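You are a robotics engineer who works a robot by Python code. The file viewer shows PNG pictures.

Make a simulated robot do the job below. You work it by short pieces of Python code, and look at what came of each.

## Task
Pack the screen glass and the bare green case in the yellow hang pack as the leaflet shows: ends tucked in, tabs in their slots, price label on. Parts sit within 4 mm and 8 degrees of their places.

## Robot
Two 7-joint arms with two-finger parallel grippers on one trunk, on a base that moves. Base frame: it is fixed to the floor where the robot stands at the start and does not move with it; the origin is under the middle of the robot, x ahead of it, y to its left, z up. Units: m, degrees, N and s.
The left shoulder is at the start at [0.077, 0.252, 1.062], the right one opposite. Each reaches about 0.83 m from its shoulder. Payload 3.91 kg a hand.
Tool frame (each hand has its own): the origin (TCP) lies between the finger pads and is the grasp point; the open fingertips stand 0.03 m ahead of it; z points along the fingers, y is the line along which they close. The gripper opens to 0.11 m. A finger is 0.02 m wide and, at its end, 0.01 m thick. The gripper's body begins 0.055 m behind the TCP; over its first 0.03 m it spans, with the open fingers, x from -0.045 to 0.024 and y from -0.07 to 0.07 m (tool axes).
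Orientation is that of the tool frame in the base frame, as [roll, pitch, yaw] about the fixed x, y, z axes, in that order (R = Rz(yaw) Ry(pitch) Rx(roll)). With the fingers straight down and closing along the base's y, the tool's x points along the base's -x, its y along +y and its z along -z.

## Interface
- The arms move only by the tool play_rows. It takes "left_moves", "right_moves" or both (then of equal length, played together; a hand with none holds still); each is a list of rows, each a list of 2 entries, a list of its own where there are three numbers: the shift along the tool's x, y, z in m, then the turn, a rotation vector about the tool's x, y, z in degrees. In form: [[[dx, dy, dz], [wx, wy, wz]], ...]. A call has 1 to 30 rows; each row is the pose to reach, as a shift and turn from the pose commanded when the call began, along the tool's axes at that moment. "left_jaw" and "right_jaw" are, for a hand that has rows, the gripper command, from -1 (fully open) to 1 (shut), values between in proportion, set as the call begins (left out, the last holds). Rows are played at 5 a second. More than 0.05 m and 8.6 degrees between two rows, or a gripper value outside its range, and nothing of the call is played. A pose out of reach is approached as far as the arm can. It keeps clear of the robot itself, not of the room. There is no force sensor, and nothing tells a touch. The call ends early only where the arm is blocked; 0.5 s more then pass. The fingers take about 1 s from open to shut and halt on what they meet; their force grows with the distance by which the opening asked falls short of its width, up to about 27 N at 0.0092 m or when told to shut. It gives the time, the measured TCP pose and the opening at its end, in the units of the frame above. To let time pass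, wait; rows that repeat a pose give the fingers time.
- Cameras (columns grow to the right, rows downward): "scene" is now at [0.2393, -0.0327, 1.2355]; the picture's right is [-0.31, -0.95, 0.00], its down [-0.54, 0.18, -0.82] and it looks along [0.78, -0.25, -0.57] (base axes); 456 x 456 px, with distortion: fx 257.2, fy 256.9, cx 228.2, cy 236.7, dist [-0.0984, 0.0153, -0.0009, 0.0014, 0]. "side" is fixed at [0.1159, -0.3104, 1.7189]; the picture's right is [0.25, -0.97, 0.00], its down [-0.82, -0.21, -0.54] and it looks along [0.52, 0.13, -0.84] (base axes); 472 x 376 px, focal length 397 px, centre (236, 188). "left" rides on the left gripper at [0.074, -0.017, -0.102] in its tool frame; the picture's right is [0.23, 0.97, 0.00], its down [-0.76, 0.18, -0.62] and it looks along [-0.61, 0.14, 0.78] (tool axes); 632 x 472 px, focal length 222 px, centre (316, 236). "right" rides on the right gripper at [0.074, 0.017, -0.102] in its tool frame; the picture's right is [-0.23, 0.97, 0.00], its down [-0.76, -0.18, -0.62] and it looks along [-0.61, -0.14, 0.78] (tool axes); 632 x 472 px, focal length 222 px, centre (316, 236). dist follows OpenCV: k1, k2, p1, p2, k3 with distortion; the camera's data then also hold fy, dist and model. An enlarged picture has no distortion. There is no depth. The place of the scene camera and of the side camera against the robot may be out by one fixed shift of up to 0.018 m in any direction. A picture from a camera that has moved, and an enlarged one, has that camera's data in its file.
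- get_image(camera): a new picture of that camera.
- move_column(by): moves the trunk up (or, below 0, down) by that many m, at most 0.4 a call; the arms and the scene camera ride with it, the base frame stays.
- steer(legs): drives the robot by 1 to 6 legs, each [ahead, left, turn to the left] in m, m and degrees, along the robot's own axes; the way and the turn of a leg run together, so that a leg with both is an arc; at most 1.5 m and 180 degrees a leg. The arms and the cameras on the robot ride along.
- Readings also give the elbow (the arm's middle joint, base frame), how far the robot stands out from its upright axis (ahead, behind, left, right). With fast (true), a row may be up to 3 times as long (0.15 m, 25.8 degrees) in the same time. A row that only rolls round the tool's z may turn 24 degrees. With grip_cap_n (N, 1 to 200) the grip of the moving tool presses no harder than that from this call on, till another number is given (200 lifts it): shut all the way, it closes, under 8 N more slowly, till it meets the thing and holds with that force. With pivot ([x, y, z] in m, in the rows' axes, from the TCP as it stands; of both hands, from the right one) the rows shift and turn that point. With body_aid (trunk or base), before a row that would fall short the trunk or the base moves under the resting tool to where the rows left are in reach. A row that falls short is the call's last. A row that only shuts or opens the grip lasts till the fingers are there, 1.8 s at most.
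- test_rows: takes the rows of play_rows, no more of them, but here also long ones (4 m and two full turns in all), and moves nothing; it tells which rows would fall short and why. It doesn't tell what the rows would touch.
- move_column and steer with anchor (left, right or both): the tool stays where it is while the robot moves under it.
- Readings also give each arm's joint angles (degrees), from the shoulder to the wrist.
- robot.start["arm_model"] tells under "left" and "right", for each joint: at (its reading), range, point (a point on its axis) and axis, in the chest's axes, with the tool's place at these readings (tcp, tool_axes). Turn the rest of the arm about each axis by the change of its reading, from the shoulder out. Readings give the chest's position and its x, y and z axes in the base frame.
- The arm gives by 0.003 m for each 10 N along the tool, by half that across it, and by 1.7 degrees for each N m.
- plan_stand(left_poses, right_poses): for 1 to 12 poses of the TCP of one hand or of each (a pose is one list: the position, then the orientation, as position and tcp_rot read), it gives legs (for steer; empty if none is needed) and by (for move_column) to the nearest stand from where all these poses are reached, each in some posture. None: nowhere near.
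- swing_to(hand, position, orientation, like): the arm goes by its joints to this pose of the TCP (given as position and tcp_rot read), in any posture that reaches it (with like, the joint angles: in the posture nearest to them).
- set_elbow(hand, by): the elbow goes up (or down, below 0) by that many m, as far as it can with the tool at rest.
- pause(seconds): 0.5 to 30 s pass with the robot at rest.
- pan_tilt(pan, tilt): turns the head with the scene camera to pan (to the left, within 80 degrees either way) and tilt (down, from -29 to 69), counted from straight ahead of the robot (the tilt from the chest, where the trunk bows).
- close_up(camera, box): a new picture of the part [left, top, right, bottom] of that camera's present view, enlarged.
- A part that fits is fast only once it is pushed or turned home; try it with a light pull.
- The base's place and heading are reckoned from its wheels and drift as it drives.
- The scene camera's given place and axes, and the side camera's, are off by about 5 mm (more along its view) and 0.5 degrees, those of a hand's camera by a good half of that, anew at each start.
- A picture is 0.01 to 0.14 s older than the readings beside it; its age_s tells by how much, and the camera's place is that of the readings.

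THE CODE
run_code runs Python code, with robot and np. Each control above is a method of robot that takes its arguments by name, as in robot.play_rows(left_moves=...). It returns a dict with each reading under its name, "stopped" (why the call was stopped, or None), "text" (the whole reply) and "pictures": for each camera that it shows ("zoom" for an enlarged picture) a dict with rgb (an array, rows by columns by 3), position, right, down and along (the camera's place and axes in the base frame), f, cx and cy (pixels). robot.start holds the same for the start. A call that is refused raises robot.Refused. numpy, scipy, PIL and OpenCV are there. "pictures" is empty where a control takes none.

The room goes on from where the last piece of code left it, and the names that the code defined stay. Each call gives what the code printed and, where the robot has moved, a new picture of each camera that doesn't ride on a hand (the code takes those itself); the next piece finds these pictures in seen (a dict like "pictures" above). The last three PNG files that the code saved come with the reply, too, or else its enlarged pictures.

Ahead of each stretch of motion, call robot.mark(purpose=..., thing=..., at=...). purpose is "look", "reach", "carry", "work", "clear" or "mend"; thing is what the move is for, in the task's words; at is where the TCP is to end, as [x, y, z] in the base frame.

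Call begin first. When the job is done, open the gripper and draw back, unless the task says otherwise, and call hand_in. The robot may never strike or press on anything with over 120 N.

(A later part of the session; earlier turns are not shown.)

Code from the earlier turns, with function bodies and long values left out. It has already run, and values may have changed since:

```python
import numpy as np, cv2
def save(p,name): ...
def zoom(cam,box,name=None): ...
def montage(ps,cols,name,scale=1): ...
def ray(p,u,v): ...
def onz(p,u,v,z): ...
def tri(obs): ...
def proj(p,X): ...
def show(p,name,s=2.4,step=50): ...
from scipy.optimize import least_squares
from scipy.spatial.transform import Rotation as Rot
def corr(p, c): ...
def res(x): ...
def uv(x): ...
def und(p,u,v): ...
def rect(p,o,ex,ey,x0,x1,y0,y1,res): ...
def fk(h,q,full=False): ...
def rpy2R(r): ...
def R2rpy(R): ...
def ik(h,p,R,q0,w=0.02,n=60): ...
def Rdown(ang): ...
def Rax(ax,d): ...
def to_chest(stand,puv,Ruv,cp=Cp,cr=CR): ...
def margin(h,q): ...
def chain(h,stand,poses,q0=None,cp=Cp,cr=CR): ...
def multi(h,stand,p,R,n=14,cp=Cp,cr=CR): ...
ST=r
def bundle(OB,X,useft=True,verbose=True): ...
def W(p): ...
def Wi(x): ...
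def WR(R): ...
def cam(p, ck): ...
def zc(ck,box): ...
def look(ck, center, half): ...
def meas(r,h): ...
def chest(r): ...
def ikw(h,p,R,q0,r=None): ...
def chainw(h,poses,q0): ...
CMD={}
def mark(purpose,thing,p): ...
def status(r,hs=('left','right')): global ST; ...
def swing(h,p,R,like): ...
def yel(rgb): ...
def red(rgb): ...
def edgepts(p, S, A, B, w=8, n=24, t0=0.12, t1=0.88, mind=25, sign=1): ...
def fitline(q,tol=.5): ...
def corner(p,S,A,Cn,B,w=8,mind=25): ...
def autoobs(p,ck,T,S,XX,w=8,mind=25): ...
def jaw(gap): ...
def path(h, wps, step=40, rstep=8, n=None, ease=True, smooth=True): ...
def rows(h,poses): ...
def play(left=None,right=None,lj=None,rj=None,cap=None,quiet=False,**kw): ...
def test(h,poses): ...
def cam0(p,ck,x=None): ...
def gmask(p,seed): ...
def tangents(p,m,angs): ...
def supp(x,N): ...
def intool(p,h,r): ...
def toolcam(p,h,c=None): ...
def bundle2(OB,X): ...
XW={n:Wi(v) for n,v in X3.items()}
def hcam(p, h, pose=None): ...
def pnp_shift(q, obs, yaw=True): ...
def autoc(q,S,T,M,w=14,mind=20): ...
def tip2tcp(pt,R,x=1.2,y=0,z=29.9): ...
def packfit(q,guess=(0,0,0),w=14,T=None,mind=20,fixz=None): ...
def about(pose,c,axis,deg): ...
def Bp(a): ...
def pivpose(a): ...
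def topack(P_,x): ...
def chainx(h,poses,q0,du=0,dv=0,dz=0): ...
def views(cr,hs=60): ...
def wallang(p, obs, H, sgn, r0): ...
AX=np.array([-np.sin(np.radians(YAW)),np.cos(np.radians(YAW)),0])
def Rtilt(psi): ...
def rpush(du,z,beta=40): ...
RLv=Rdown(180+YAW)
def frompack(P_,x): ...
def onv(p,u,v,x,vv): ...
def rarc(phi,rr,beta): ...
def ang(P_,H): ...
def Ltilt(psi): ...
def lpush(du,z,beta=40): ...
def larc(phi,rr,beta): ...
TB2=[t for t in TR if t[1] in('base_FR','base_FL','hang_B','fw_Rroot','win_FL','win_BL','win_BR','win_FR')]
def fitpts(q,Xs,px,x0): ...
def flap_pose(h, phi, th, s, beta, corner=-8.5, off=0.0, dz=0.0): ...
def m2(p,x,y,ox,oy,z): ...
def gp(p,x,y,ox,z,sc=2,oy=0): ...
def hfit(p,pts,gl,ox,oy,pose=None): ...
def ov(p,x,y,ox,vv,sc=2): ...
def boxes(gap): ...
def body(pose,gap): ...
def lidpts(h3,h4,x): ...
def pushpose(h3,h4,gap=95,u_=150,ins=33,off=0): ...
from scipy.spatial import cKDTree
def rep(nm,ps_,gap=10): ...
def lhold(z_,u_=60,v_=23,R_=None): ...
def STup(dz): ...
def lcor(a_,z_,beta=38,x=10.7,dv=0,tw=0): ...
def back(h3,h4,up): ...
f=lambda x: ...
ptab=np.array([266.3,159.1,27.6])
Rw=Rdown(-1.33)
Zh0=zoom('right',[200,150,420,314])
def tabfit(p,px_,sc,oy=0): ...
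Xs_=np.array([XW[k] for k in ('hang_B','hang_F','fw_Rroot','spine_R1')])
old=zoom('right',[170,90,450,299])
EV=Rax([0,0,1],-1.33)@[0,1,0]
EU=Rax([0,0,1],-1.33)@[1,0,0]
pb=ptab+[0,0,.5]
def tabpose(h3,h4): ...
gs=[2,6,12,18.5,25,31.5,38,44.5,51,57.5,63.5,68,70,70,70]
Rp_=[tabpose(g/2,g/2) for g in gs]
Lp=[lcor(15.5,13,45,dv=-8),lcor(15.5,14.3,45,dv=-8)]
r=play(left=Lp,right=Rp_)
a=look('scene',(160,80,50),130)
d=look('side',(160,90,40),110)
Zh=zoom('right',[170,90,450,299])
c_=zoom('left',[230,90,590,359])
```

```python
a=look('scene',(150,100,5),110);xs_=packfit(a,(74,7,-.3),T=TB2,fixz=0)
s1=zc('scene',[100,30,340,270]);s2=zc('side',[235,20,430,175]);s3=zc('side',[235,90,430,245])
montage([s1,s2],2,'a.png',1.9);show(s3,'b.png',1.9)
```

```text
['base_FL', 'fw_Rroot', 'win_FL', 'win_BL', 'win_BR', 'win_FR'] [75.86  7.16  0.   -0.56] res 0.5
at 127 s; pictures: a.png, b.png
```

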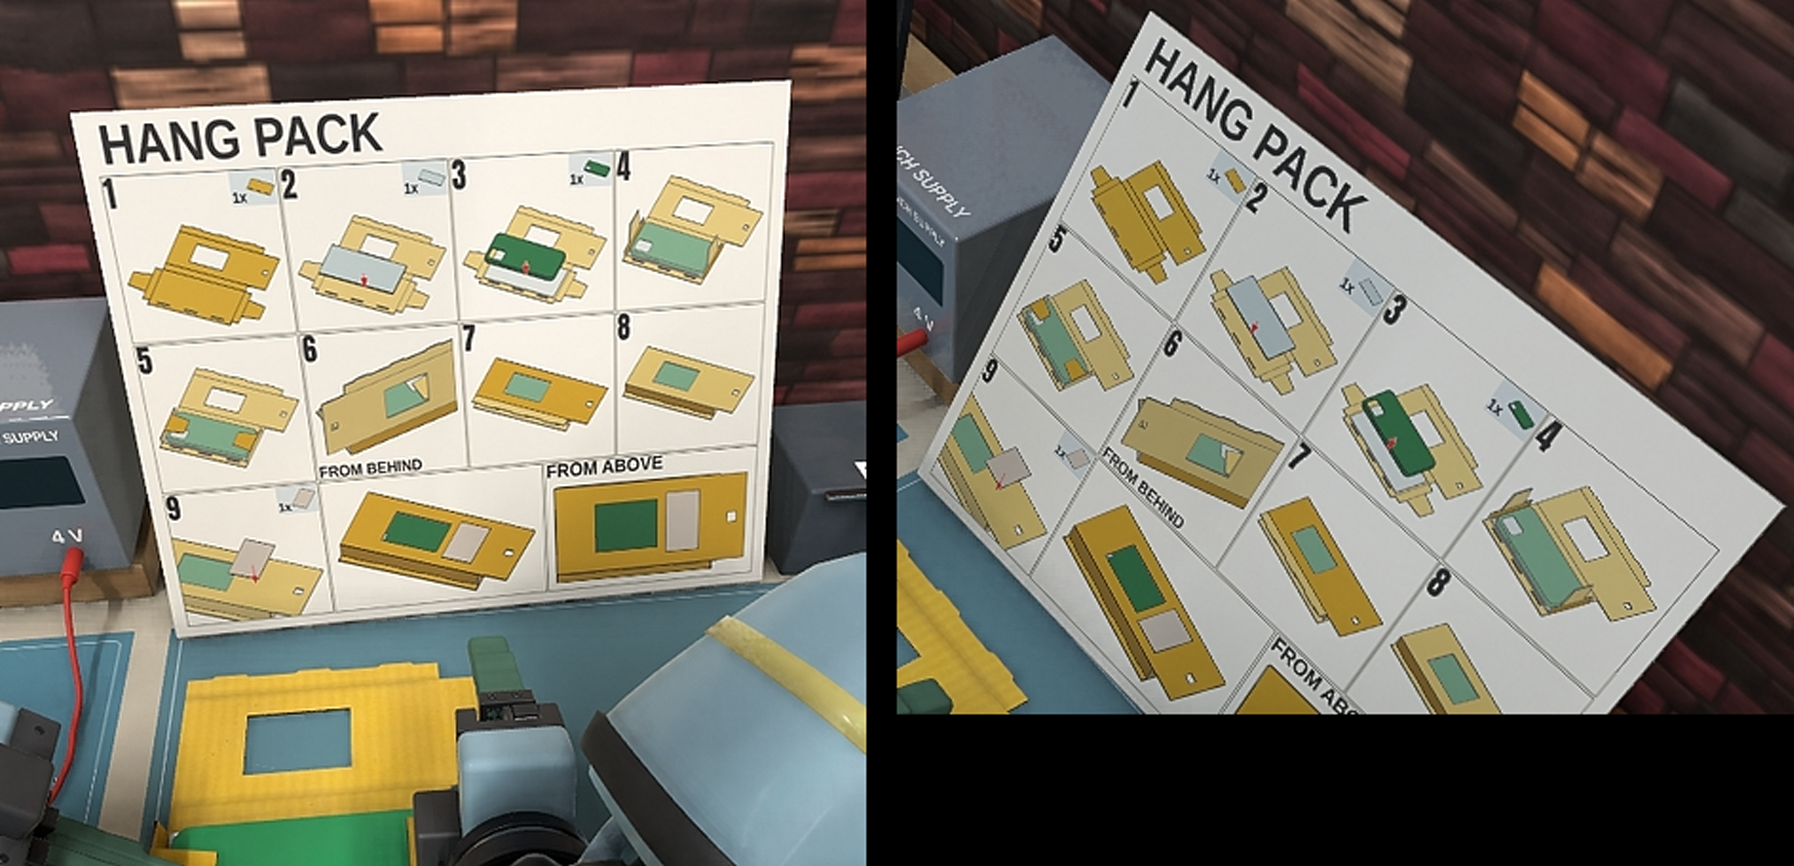

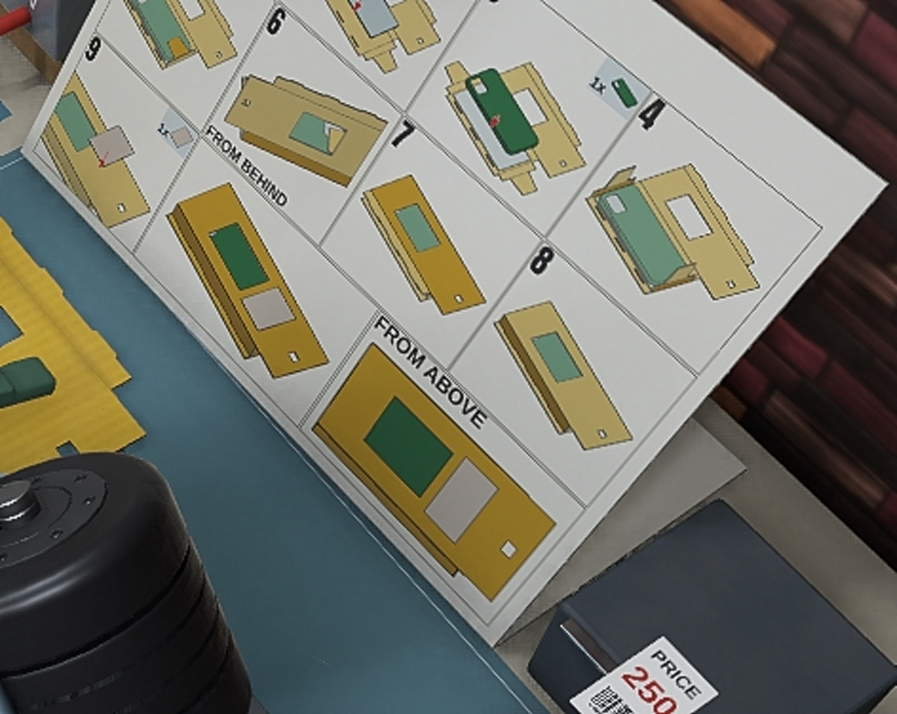

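```python
TLc=tri([(s1,72/1.9,112/1.9),(s2,(1150-897)/1.9,12/1.9)])[0];BLc=tri([(s1,178/1.9,637/1.9),(s2,(918-897)/1.9,473/1.9)])[0];TRc=tri([(s1,791/1.9,81/1.9),(s2,(1785-897)/1.9,507/1.9)])[0]
print(TLc.round(),BLc.round(),TRc.round());nleaf=np.cross(TRc-TLc,BLc-TLc);nleaf/=np.linalg.norm(nleaf);nleaf*=-np.sign(nleaf[1])
def frame(x):
    global EU,EV,RLv,Rw,AX
    EU=Rax([0,0,1],x[3])@[1,0,0];EV=Rax([0,0,1],x[3])@[0,1,0];RLv=Rdown(180+x[3]);Rw=Rdown(x[3]);AX=EV*np.sign(AX@[0,1,0])
print(AX);frame(xs_)
xl_=xs_+[-2.3,0,0,0];xr=xs_+[1,3.5,-1.2,0]
def chainpt(h3,h4,r4,off=0):
    H4,d_=lidpts(h3,h4,None);return H4+d_*r4+np.array([d_[1],-d_[0]])*off
def lpose(vpad,ztip,gap,u_=57.6,be=0):
    R_=Ltilt(-be);return (tip2tcp(frompack([u_,vpad,ztip],xl_),R_,x=0 if be==0 else 10.7,y=gap/2,z=30.3),R_)
def rhold(z_,u_=122,v_=19,gap=108,be=8):
    R_=Rtilt(-be);return (tip2tcp(frompack([u_+10,v_,z_],xr),R_,x=10.7,y=-gap/2,z=30.3),R_)
print('Ly',RLv[:,1],'Ry',Rw[:,1])
LL=[('hover',*lpose(218,28,54)),('bite',*lpose(209,3,34)),('45',*lpose(*(chainpt(30,15,100.8)-[0,20]),30)),('90',*lpose(*(chainpt(62,28,100.8)-[0,30]),45,45)),('120',*lpose(*chainpt(82,38,71),45,35)),('180',*lpose(*chainpt(90,90,71),45,30))]
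chainw('left',LL,ST['left_joint angles'])
RR=[('tab',ptab,Rw),('hold',*rhold(10)),('off',rhold(25)[0]-EV*18,rhold(25)[1]),('sq',frompack([130,49,34],xr),Rtilt(-8))]
chainw('right',RR,[124,15,-110,81,100,-73,-26])
for nm,p_,R_ in LL:
    B_=body((p_,R_),45);print(nm,'leaflet',((B_-BLc)@nleaf).min().round(0),'to right',[(n2,cKDTree(body((p2,R2),100)).query(B_)[0].min().round(0)) for n2,p2,R2 in RR])
g1=look('scene',(100,20,10),35);g2=look('side',(100,60,10),40);montage([g1,g2],2,'a.png',1.9)
```

```text
[ 65. 404. 266.] [ 69. 256.   7.] [482. 420. 265.]
[0.0192 0.9998 0.    ]
Ly [0.0098 1.     0.    ] Ry [-0.0098 -1.     -0.    ]
left hover      [119.  15. -98.  70.  94. -84. -35.] err 0.0000 marg 31 elbow [-103.    1.  278.]
left bite       [115.  14. -95.  70.  90. -84. -35.] err 0.0000 marg 31 elbow [-101.    1.  257.]
left 45         [122.  18. -96.  79.  96. -86. -29.] err 0.0000 marg 29 elbow [-122.   -4.  297.]
left 90         [127.  27. -96. 103.  98. -86. -15.] err 0.0000 marg 29 elbow [-170.  -22.  322.]
left 120        [127.  30. -96. 113.  97. -86.  -9.] err 0.0000 marg 29 elbow [-190.  -31.  319.]
left 180        [120.  32. -99. 121.  88. -83.  -2.] err 0.0000 marg 23 elbow [-201.  -32.  278.]
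right tab        [116.  17. -98.  81.  90. -82. -26.] err 0.0000 marg 33 elbow [526.  -3. 260.]
right hold       [115.  19. -96. 118.  84. -78.  10.] err 0.0000 marg 26 elbow [535.  -5. 256.]
right off        [117.  18. -95. 121.  85. -78.  14.] err 0.0000 marg 23 elbow [533.  -4. 268.]
right sq         [113.  19. -94. 102.  86. -78.  -6.] err 0.0000 marg 37 elbow [534.  -5. 247.]
hover leaflet 34.0 to right [('tab', np.float64(39.0)), ('hold', np.float64(90.0)), ('off', np.float64(106.0)), ('sq', np.float64(31.0))]
bite leaflet 21.0 to right [('tab', np.float64(39.0)), ('hold', np.float64(91.0)), ('off', np.float64(107.0)), ('sq', np.float64(31.0))]
45 leaflet 74.0 to right [('tab', np.float64(40.0)), ('hold', np.float64(69.0)), ('off', np.float64(83.0)), ('sq', np.float64(15.0))]
90 leaflet 160.0 to right [('tab', np.float64(51.0)), ('hold', np.float64(20.0)), ('off', np.float64(32.0)), ('sq', np.float64(15.0))]
120 leaflet 192.0 to right [('tab', np.float64(65.0)), ('hold', np.float64(19.0)), ('off', np.float64(23.0)), ('sq', np.float64(23.0))]
180 leaflet 194.0 to right [('tab', np.float64(88.0)), ('hold', np.float64(17.0)), ('off', np.float64(17.0)), ('sq', np.float64(23.0))]
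at 127 s; pictures: a.png
```

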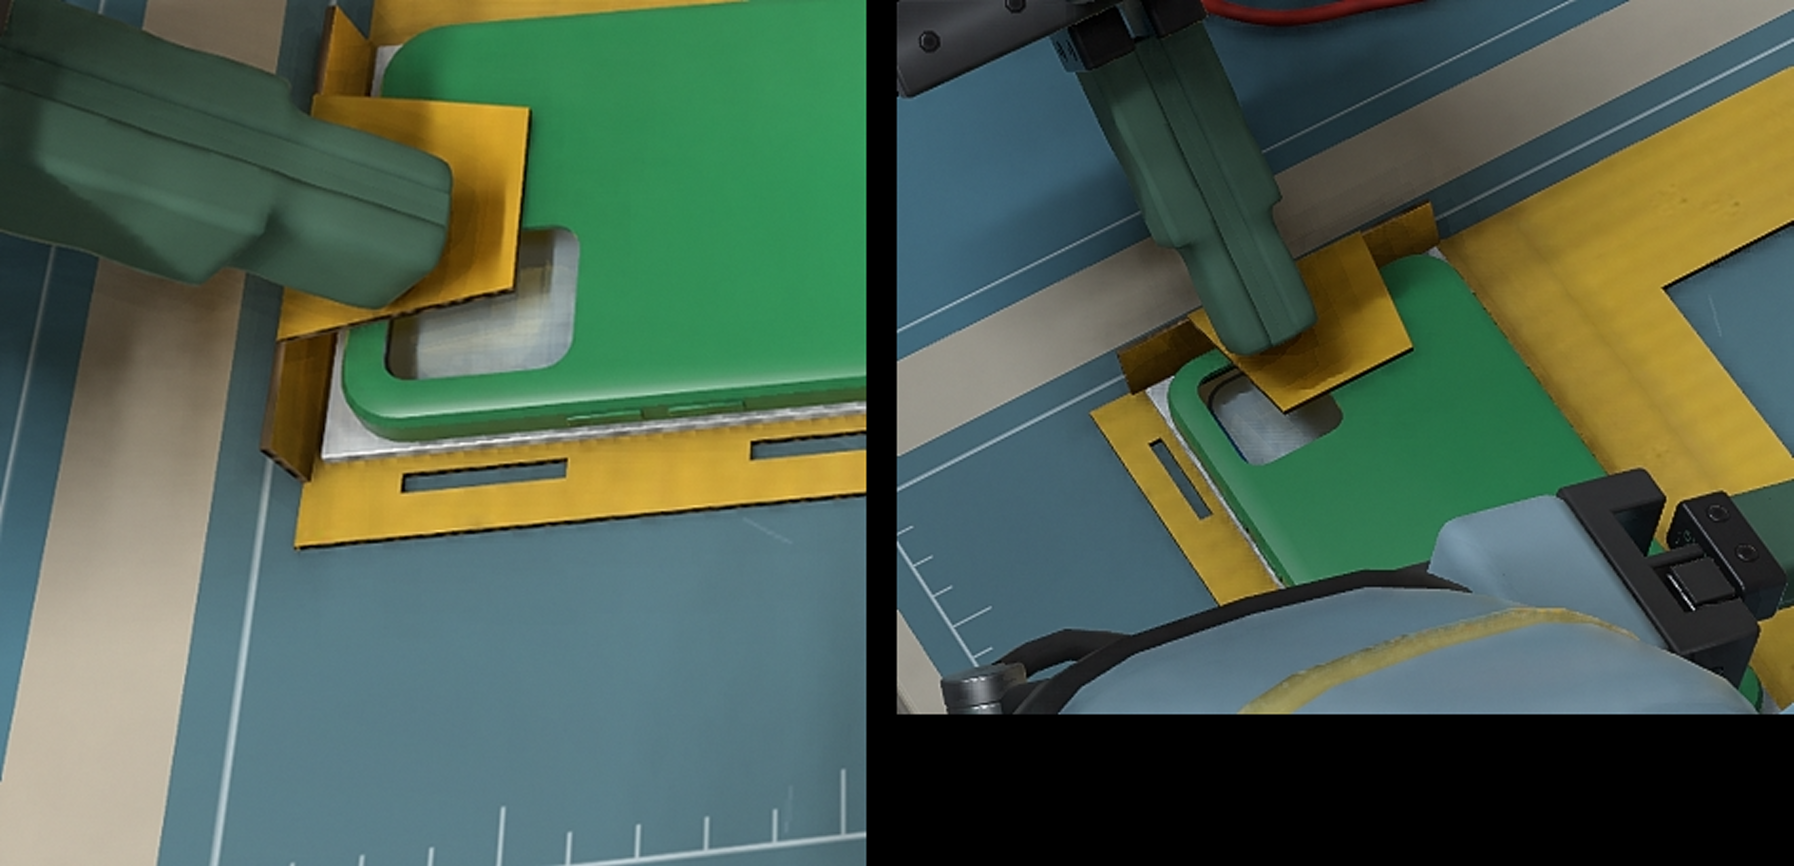

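```python
pt_new=frompack([187.5,152.1,0],xr);pt_new[2]=39.;print(pt_new)
def back(h3,h4,up):
    p_,R_=tabpose(h3,h4);return (p_+[0,0,up],R_)
Rp_=path('right',[back(29,29,7),(back(16,16,12)[0]+[0,2,0],back(16,16,0)[1]),(pt_new+[0,-8,9],Rax(EU,9)@Rw),(pt_new,Rw)],step=30,rstep=8.3)
lh=lpose(220,33,54)
wp=[lcor(12,27,45,dv=-8),lcor(13,45,41,dv=0),(frompack([25,110,85],xl_),Ltilt(-24)),(frompack([52,175,76],xl_),Ltilt(-6)),lh]
Lp=path('left',wp,step=30,rstep=8,n=len(Rp_));print(len(Lp),len(Rp_))
mark('mend','the lid',lh[0])
r=play(left=Lp,right=Rp_,lj=jaw(54),rj=jaw(96),cap=200)
print([l for l in r['text'].split('\n') if 'reach' in l or 'stop' in l])
Zh=zoom('right',[170,90,450,299]);Zl=zoom('left',[150,40,490,294]);show(Zh,'a.png',2);show(Zl,'b.png',2)
```

```text
[265.3676 161.7314  39.    ]
10 10
left: [132.3 201.8  62.8] gap 53.8 dcmd [-0.2  1.4 -0.5] drot [-0.3 -0.1  0.1] q [ 129.   12. -114.   69.  110.  -74.  -38.]
right: [264.6 160.   40.3] gap 96.3 dcmd [-0.8 -1.8  1.3] drot [-0.1  0.4  0.2] q [ 127.   15. -112.   81.  103.  -72.  -27.]
t 129.9 chest [0.3285, 0.1737, 1.14]
[]
at 130 s; pictures: scene, side, a.png, b.png
```

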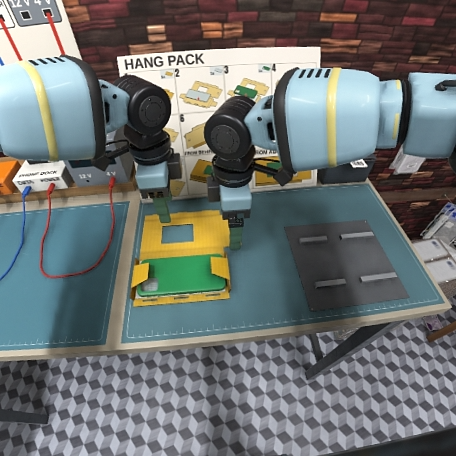

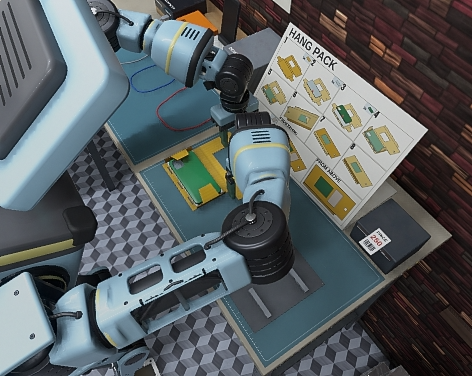

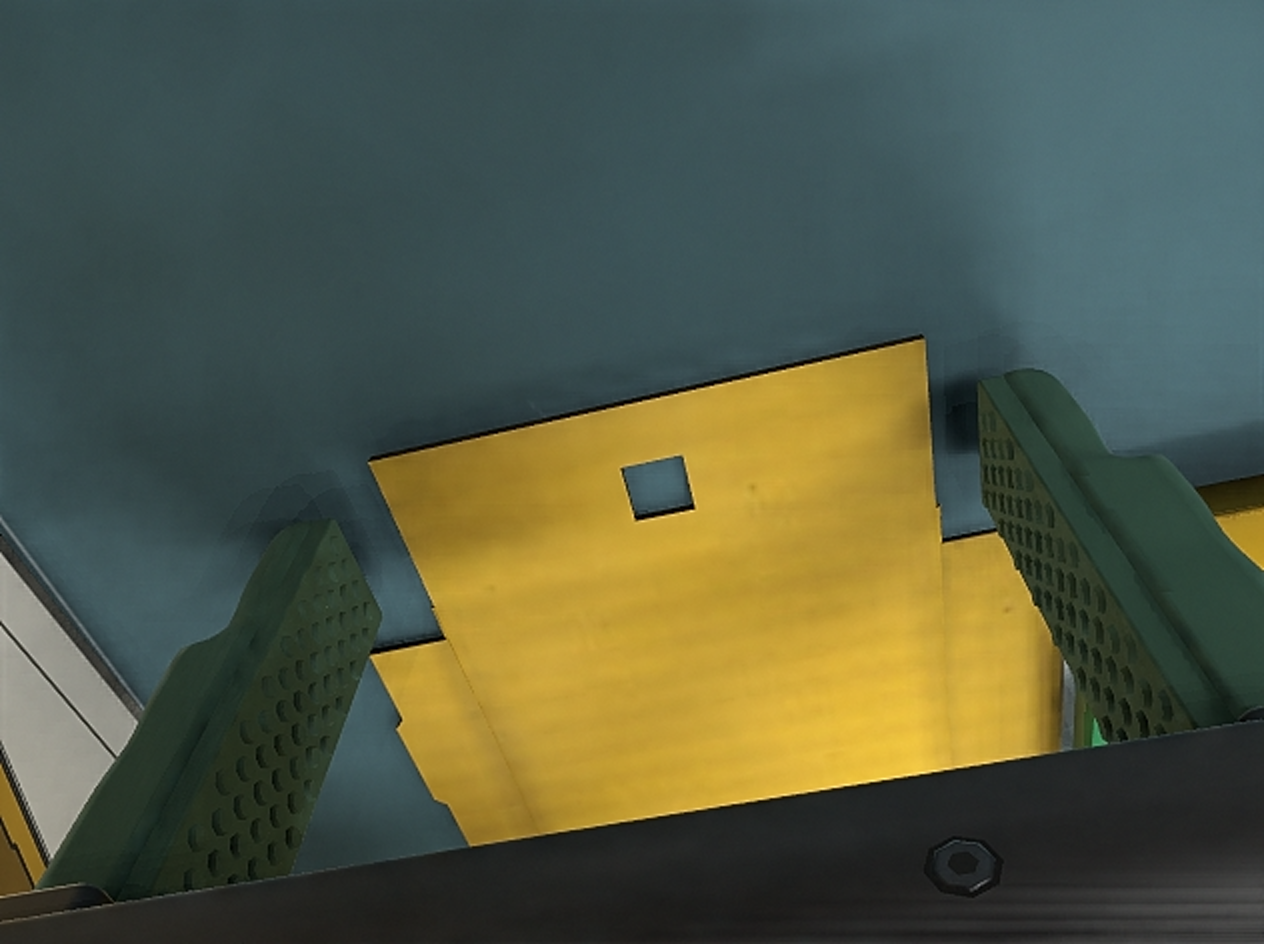

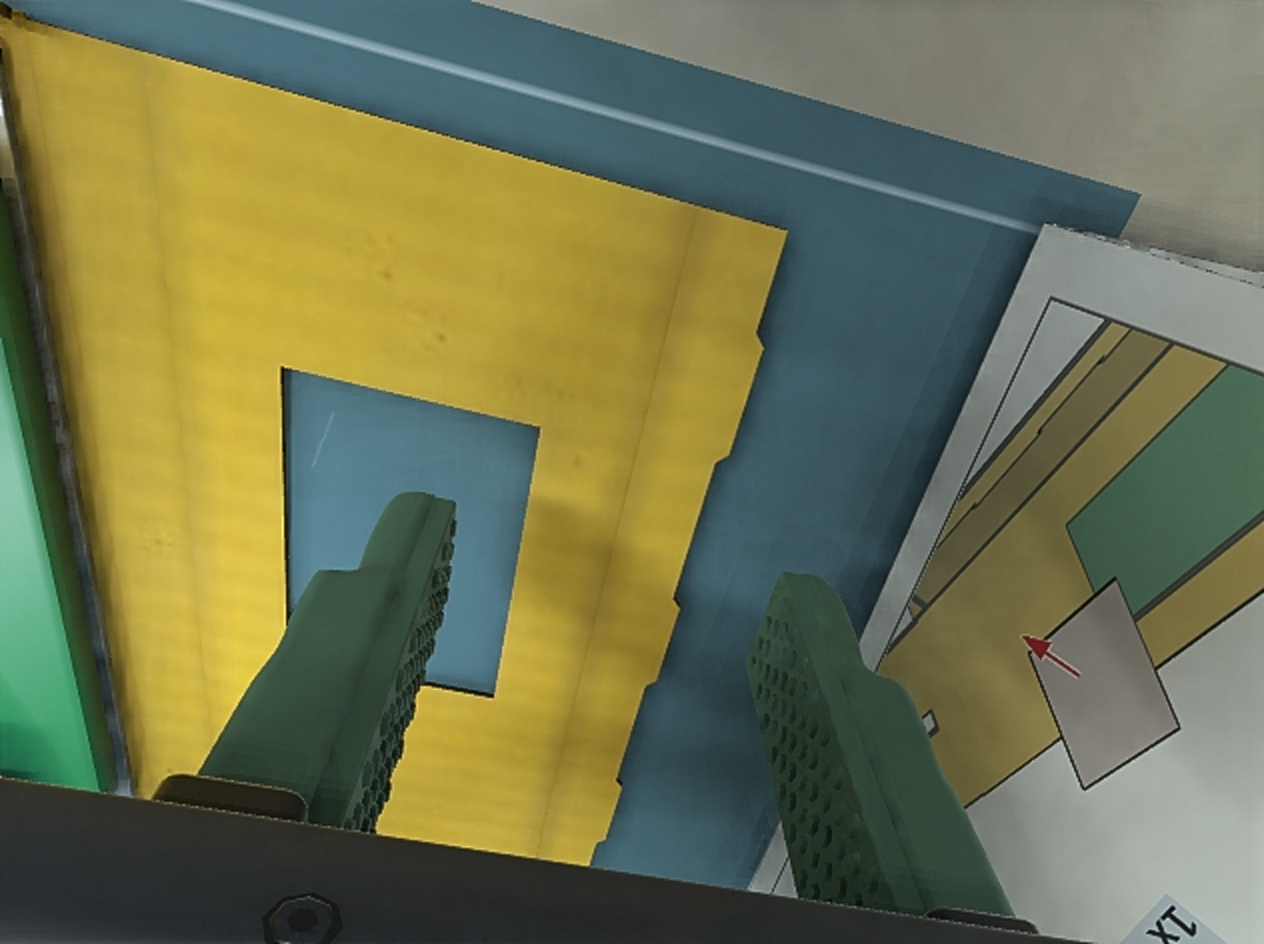

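```python
ql=hcam(Zl,'left')
xl_=fitpts(ql,np.array([XW[k] for k in ('win_FL','win_BL','win_BR','fw_L')]),np.array([(281,367),(540,427),(494,697),(788,231)])/2,[74,7,0,-.5])
for nm,p_ in dict(H5a=(696,208),H5b=(540,852),H4a=(147,62),H4b=(200,600),H3=(32,60),t1=(757,333),t2=(764,347),t3=(730,457),t4=(717,463),t5=(676,597),t6=(681,607),t7=(657,681),t8=(646,687)).items(): print(nm,topack(onz(ql,p_[0]/2,p_[1]/2,1.45+xl_[2]),xl_))
qr=hcam(Zh,'right')
xr=fitpts(qr,np.array([XW[k] for k in ('hang_B','hang_F','fw_Rroot','spine_R1')]),np.array([(370,462),(924,339),(445,641),(944,543)])/2,[76,9,0,-.5])
print(frompack([187.5,152.1,1.45],xr),CMD['right'][0])
```

```text
[74.6   7.5   0.57 -0.63] res 1.1
H5a [  1.3 194.3   1.5]
H5b [157.8 195.6   1.5]
H4a [  2.  109.9   1.5]
H4b [ 95.3 110.1   1.5]
H3 [ 5.6 93.4  1.5]
t1 [ 16.9 210.2   1.5]
t2 [ 18.8 212.1   1.5]
t3 [ 39.2 212.4   1.5]
t4 [ 40.9 210.3   1.5]
t5 [ 71.3 210.6   1.5]
t6 [ 73.5 212.3   1.5]
t7 [ 93.9 212.3   1.5]
t8 [ 96.1 210.2   1.5]
[77.08 10.68  0.12 -0.58] res 1.3
[265.6088 161.7295   1.5686] [265.3676 161.7314  39.    ]
at 130 s; pictures: none, as the robot has not moved
```

```python
ptab=np.array([265.6,161.7,29.0])
mark('reach','hang tab of the lid',ptab)
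r=play(right=[(ptab+[0,0,4],Rw),(ptab+[0,0,.8],Rw),(ptab,Rw)],rj=jaw(91),quiet=True)
r=play(right=[(ptab,Rw)],rj=jaw(81),cap=11,quiet=True)
pb=ptab+[0,0,1.8];Fe=frompack([187.5,-2.3,0],xr)
Rp_=[about((pb,Rw),Fe,EU,g) for g in (.5,2,4,5.6,6.3)]
mark('work','the lid, raised for the other hand',Rp_[-1][0])
r=play(right=Rp_,quiet=True)
Zh=zoom('right',[170,90,450,299]);Zl=zoom('left',[150,40,490,294]);show(Zh,'a.png',1.5);show(Zl,'b.png',2)
```

```text
right: [266.5 162.4  30.9] gap 91.0 dcmd [0.9 0.7 1.9] drot [0.  0.4 0.1] q [ 126.   15. -112.   80.  102.  -72.  -28.]
t 130.6 chest [0.3283, 0.1739, 1.1401]
right: [266.2 162.5  30.8] gap 85.3 dcmd [0.6 0.8 1.8] drot [-0.   0.   0.1] q [ 126.   14. -112.   80.  102.  -72.  -28.]
t 131.5 chest [0.3283, 0.174, 1.14]
right: [266.6 156.5  48.7] gap 85.2 dcmd [ 1.  -0.9  1.1] drot [-0.1  0.3  0.1] q [ 130.   16. -114.   88.   98.  -68.  -21.]
t 132.9 chest [0.3291, 0.1746, 1.1422]
at 133 s; pictures: scene, side, a.png, b.png
```

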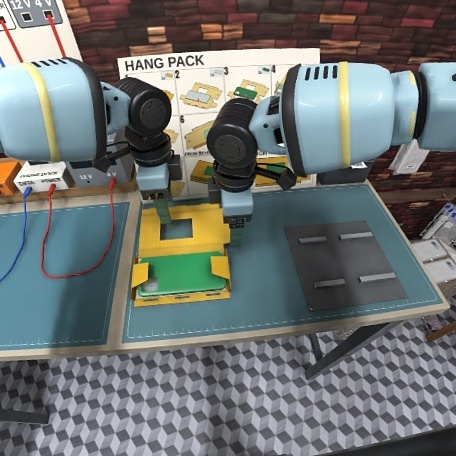

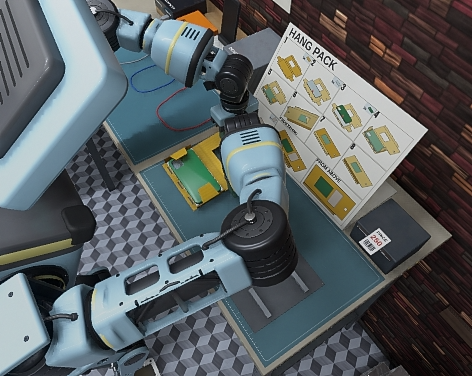

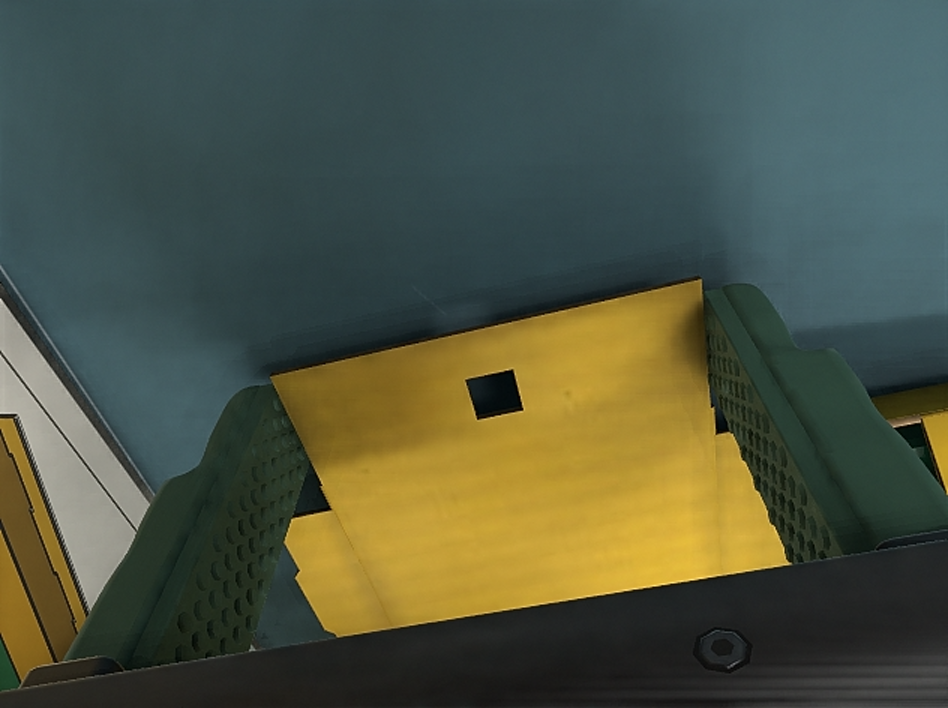

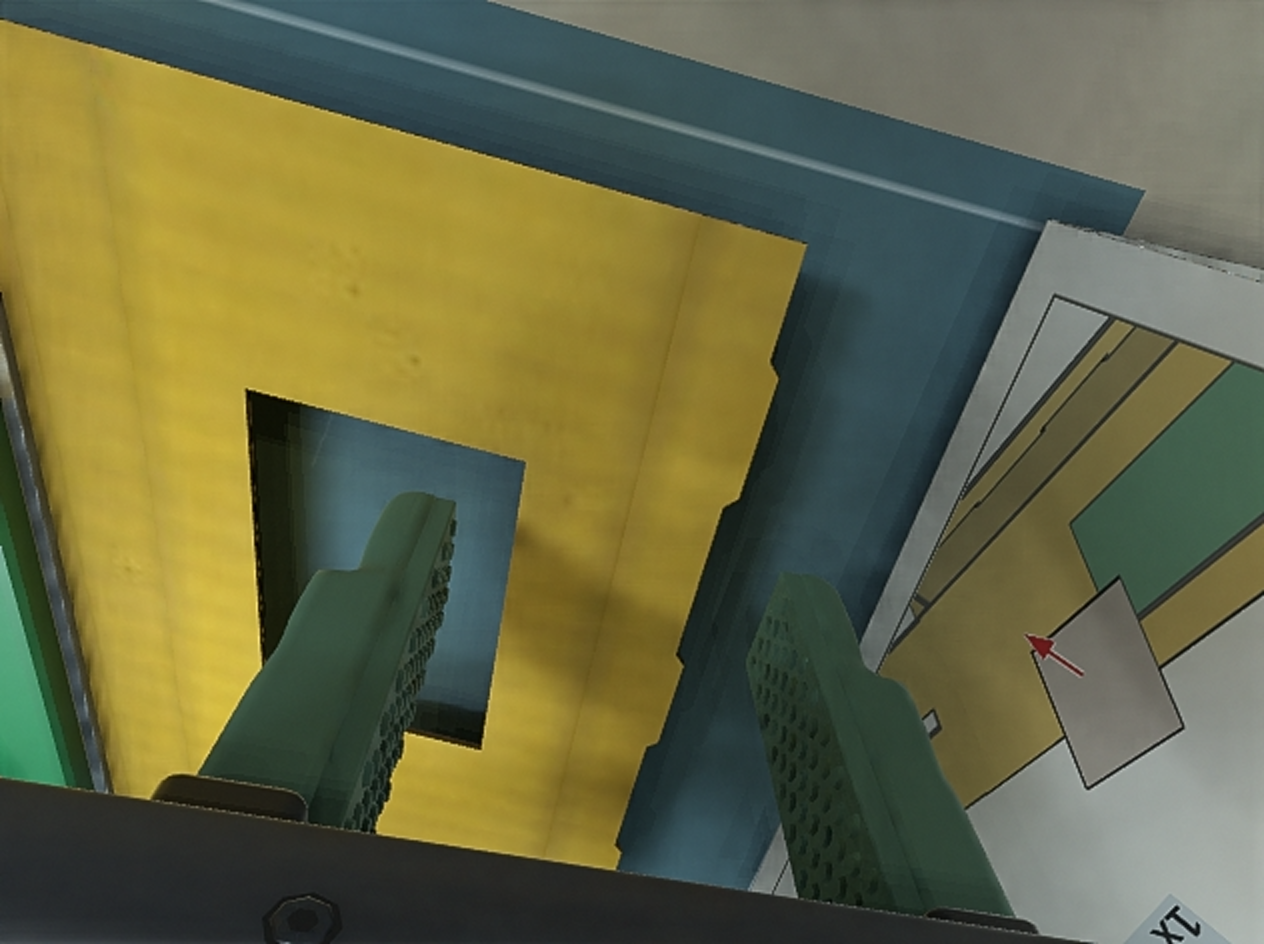

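```python
ql=hcam(Zl,'left')
LX=np.array([XW['win_FL'],XW['win_BL'],XW['win_BR'],[1,210,1.5],[16.9,210.2,1.5],[40.9,210.3,1.5],[71.3,210.5,1.5],[96.1,210.2,1.5]]);LX[:,2]=1.45
px_=np.array([(246,389),(525,463),(481,749),(807,244),(770,360),(724,508),(677,653),(647,749)])/2
c0_=np.array([57,193,1.45])
def lidT(x,P_): return (np.array(P_)-c0_)@Rot.from_rotvec(np.radians(x[3:])).as_matrix().T+x[:3]
s_=least_squares(lambda x:(proj(ql,lidT(x,LX))-px_).ravel(),[132,200,22,6,0,-.6]);print(s_.x.round(2),np.abs(s_.fun).max().round(1));xlid=s_.x
e1=lidT(xlid,[56.3,176,.75]);e2=lidT(xlid,[56.3,210.3,.75]);print(e1.round(1),e2.round(1),CMD['left'][0].round(1))
```

```text
[131.92 199.41  24.69   6.94   0.34   0.14] 1.0
[131.3 182.6  21.9] [131.2 216.7  26.1] [132.6 200.4  63.3]
at 133 s; pictures: none, as the robot has not moved
```

```python
RLv=Rdown(180-.2)
pl0=np.array([132.3,199.6,34.5])
mark('reach','far edge of the lid',pl0)
r=play(left=[(pl0+[0,.3,20],RLv),(pl0+[0,0,6],RLv),(pl0,RLv)],lj=jaw(42),quiet=True)
r=play(left=[(pl0,RLv)],lj=jaw(30.5),cap=7)
Zl=zoom('left',[150,40,490,294]);show(Zl,'b.png',2)
```

```text
left: [131.4 200.   34.3] gap 41.9 dcmd [-0.9  0.4 -0.2] drot [-0.2 -0.3  0.1] q [ 126.   11. -116.   69.  108.  -71.  -37.]
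t 134.0 chest [0.329, 0.1749, 1.1422]
left: [131.4 200.6  34.5] gap 33.1 dcmd [-0.9  1.  -0. ] drot [-0.2 -0.2  0.3] q [ 126.   11. -116.   69.  108.  -71.  -37.]
right: [266.4 156.3  48.8] gap 85.2 dcmd [ 0.8 -1.1  1.2] drot [-0.1  0.2  0.1] q [ 130.   16. -114.   87.   98.  -68.  -21.]
t 134.8 chest [0.3291, 0.1748, 1.1422]
at 135 s; pictures: scene, side, b.png
```

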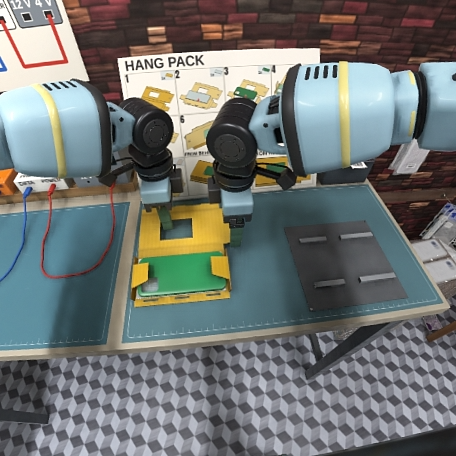

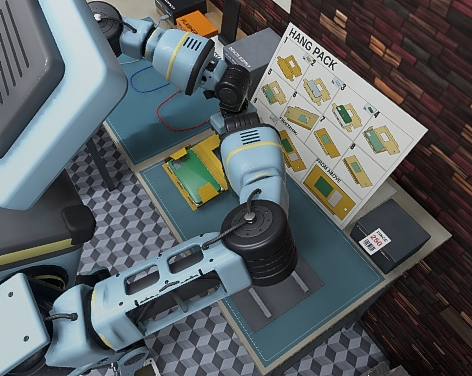

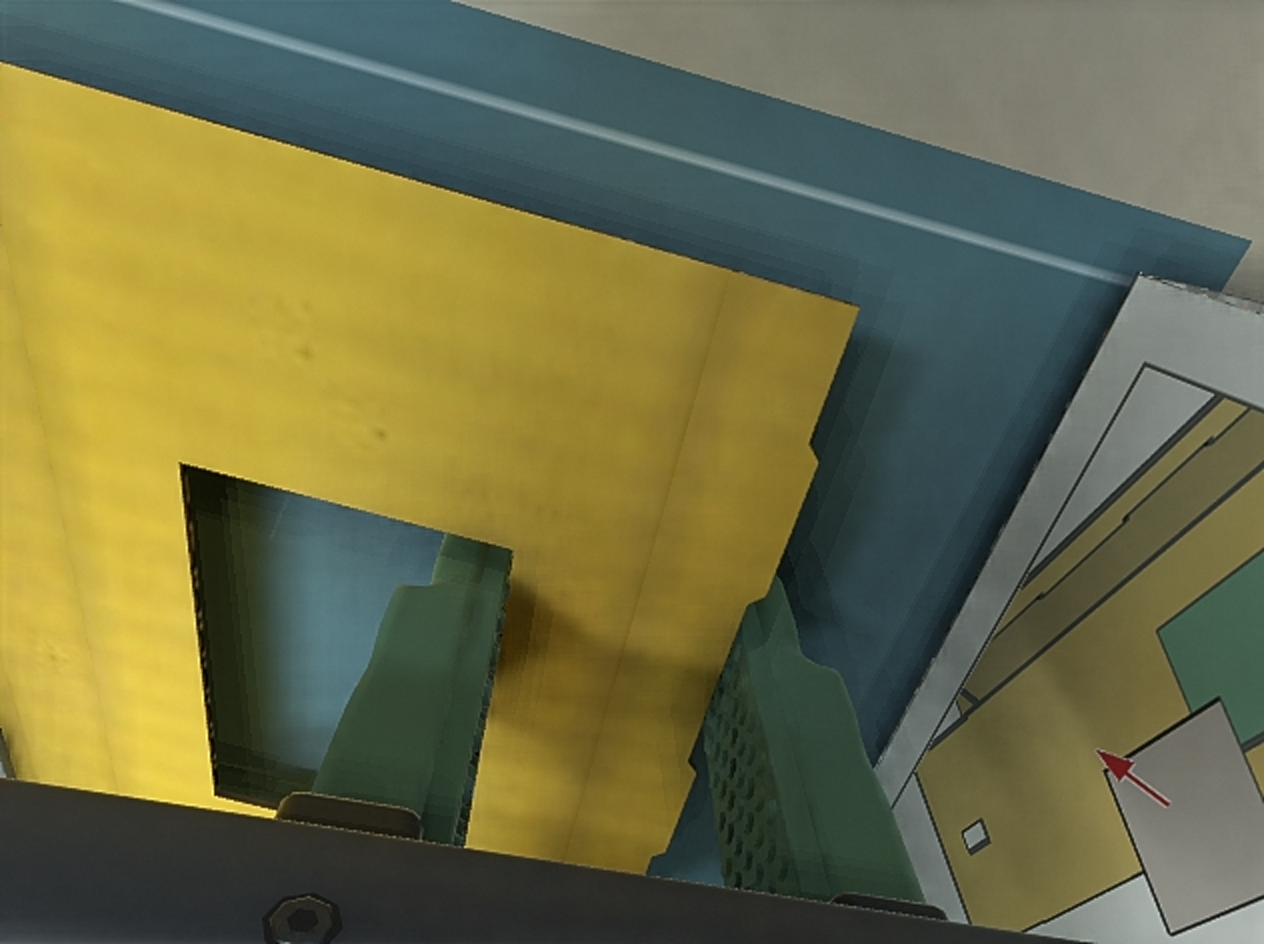

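```python
def rhold(z_,u_=122,v_=19,gap=108,be=8):
    R_=Rtilt(-be);return (tip2tcp(frompack([u_+10,v_,z_],xr*[1,1,0,1]),R_,x=10.7,y=-gap/2,z=30.3),R_)
pR,RR_=CMD['right']
wp=[(pR+[0,-2,24],RR_),(np.array([250,100,82.]),Rtilt(-2)),(np.array([215,5,80.]),Rtilt(-6)),rhold(42),rhold(27)]
Rp_=[(pR,RR_)]+path('right',wp,step=36,rstep=7);print(len(Rp_));test('right',Rp_)
mark('reach','the case, to hold the pack down',rhold(10)[0])
r=play(right=Rp_,rj=jaw(108),cap=200)
print([l for l in r['text'].split('\n') if 'reach' in l or 'stop' in l])
Zh=zoom('right',[130,60,470,314]);Zl=zoom('left',[150,40,490,294]);d=look('side',(160,90,20),110);a=look('scene',(150,90,20),110)
montage([Zh,Zl,d,a],2,'a.png',1.35)
```

```text
9
every row is in reach
left: [131.5 200.6  34.4] gap 33.1 dcmd [-0.8  1.  -0.1] drot [-0.1 -0.2  0.3] q [ 126.   11. -117.   69.  109.  -71.  -37.]
right: [202.5 -26.5  60.2] gap 107.8 dcmd [ 0.7 -1.8  1.7] drot [0.2 0.1 0.3] q [ 132.   16. -110.  119.   94.  -62.   10.]
t 137.3 chest [0.3284, 0.1757, 1.1439]
[]
at 137 s; pictures: scene, side, a.png
```

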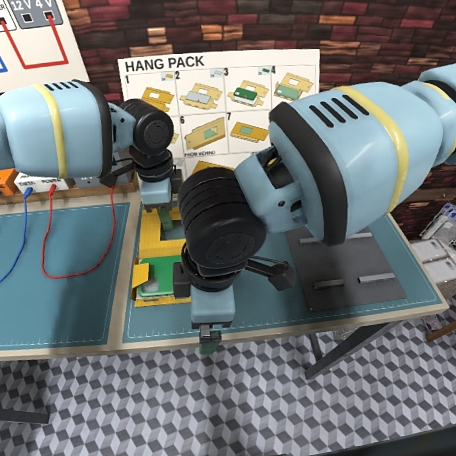

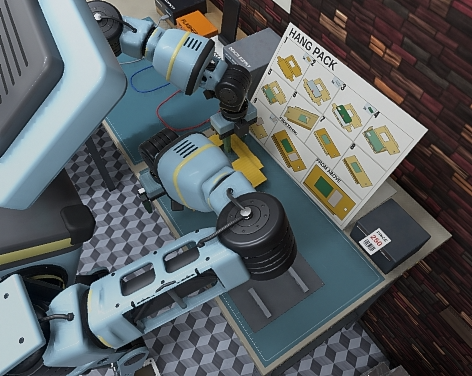

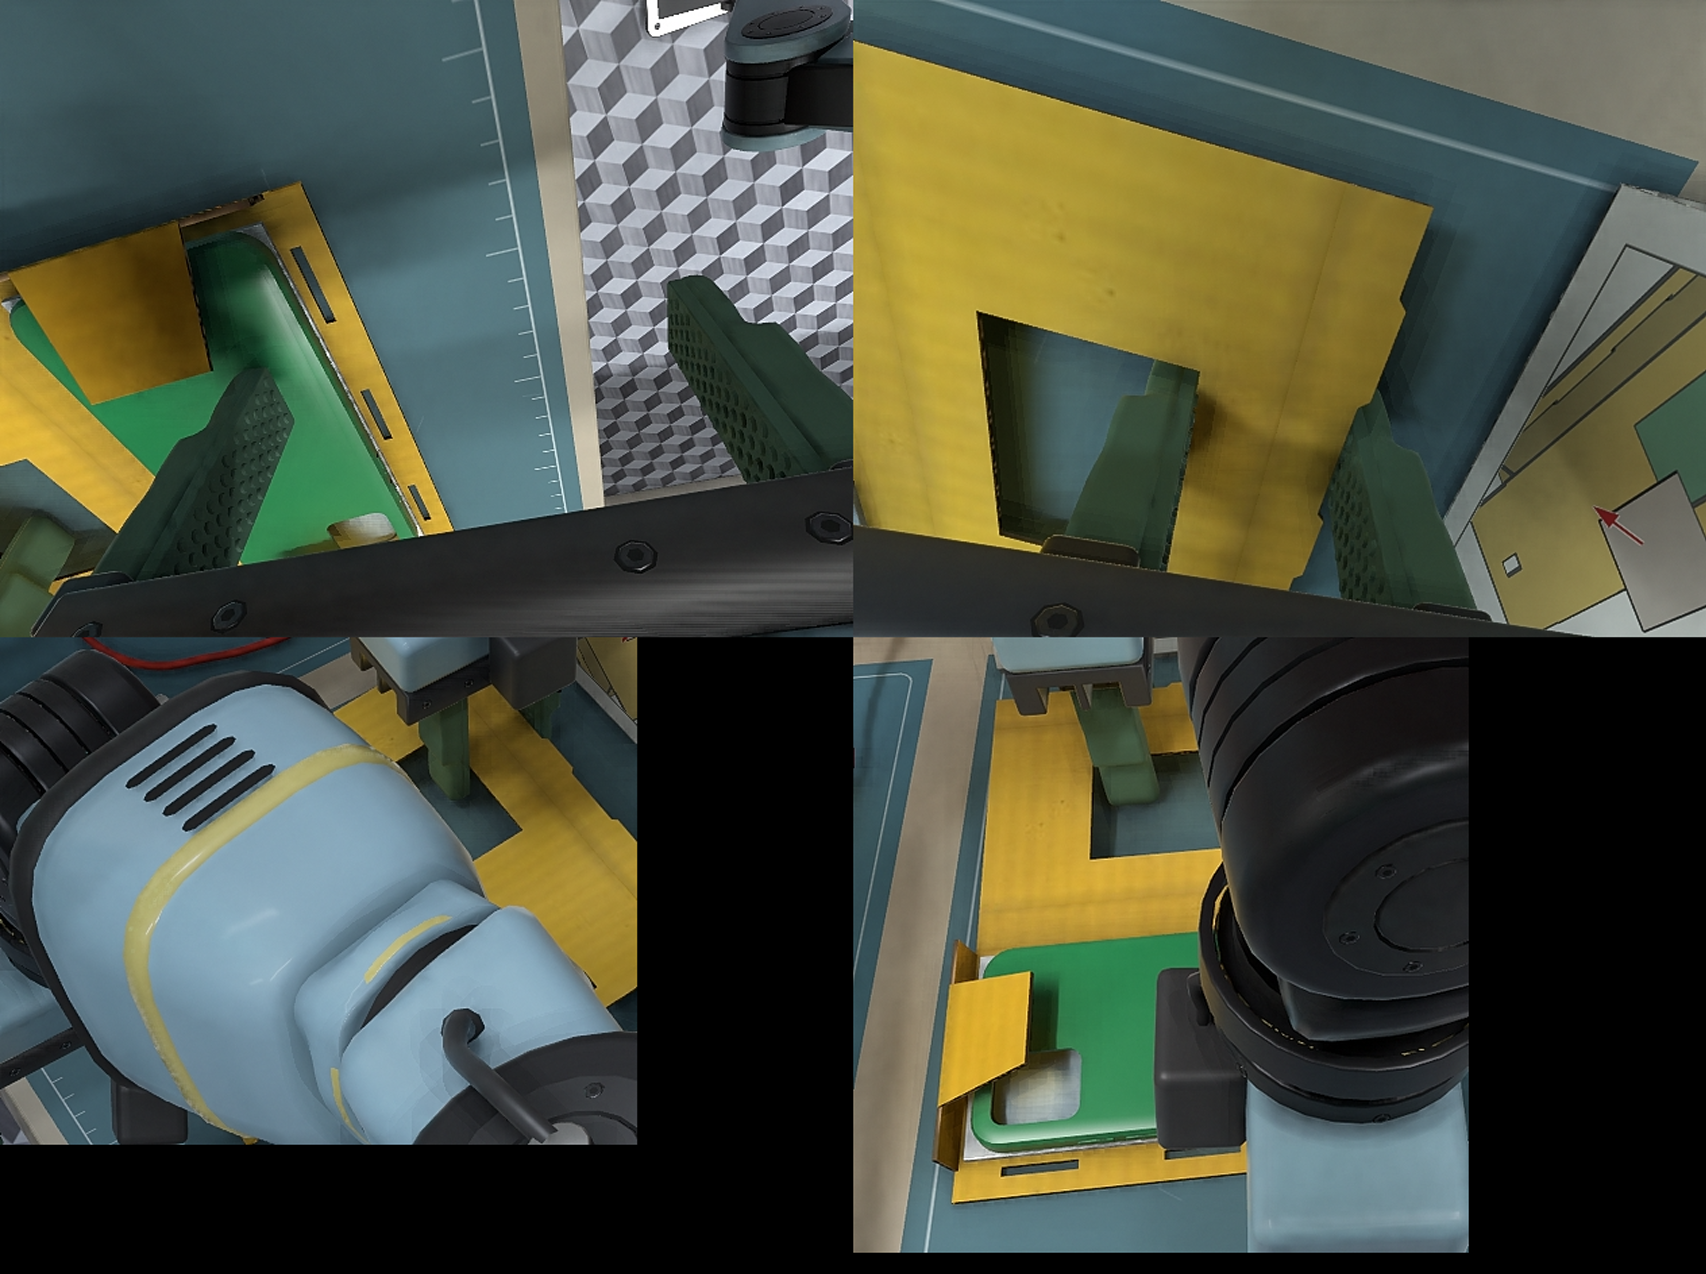

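```python
qr=hcam(Zh,'right')
Xs_=np.array([XW['base_FR'],[151.6,8.0,2.6],[125.7,4.9,2.3],[15.8,4.9,2.3],[96.6,8,2.6],[70.7,4.9,2.3]]);px_=np.array([(301,184),(290,250),(335,319),(432,517),(360,391),(392,437)])/1.35
f=lambda x:(proj(qr,frompack(Xs_,np.array([x[0],x[1],x[2],x[3]])))-px_).ravel()
s_=least_squares(f,[77,10,0,-.5]);print(s_.x.round(2),np.abs(s_.fun).max().round(1),xr)
xr=np.array([s_.x[0],s_.x[1],0,s_.x[3]]) if np.abs(s_.fun).max()<4 else xr
e1=np.array([131.3,183.1,21.9])
def ltilt(g,dv): p_,R_=about((pl0,RLv),e1,EU,g);return (p_+[0,dv,0],R_)
Lp=[ltilt(1,0),ltilt(4,-.4),ltilt(7.5,-1.1),ltilt(9.5,-1.6),ltilt(9.5,-1.6)]
Rp_=[rhold(z_,v_=20) for z_ in (21,15.5,11.5,8.5,7)]
mark('work','the case, held down',Rp_[-1][0])
r=play(left=Lp,right=Rp_)
Zh=zoom('right',[130,60,470,314]);Zl=zoom('left',[150,40,490,294]);a=look('scene',(110,90,20),100)
montage([Zh,Zl],2,'a.png',1.4);show(a,'b.png',2)
```

```text
[76.19 11.18 -2.72 -0.2 ] 1.0 [77.0787 10.6823  0.1186 -0.5782]
left: [130.3 196.7  37.3] gap 33.2 dcmd [-1.9  1.   0.2] drot [ 0.1 -0.3  0.4] q [ 130.   14. -119.   80.   99.  -62.  -26.]
right: [200.8 -24.7  43.8] gap 107.7 dcmd [-0.4 -1.8  5.3] drot [1.  0.1 0.2] q [ 130.   15. -111.  118.   91.  -61.   11.]
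t 138.6 chest [0.328, 0.1759, 1.144]
at 139 s; pictures: scene, side, a.png, b.png
```

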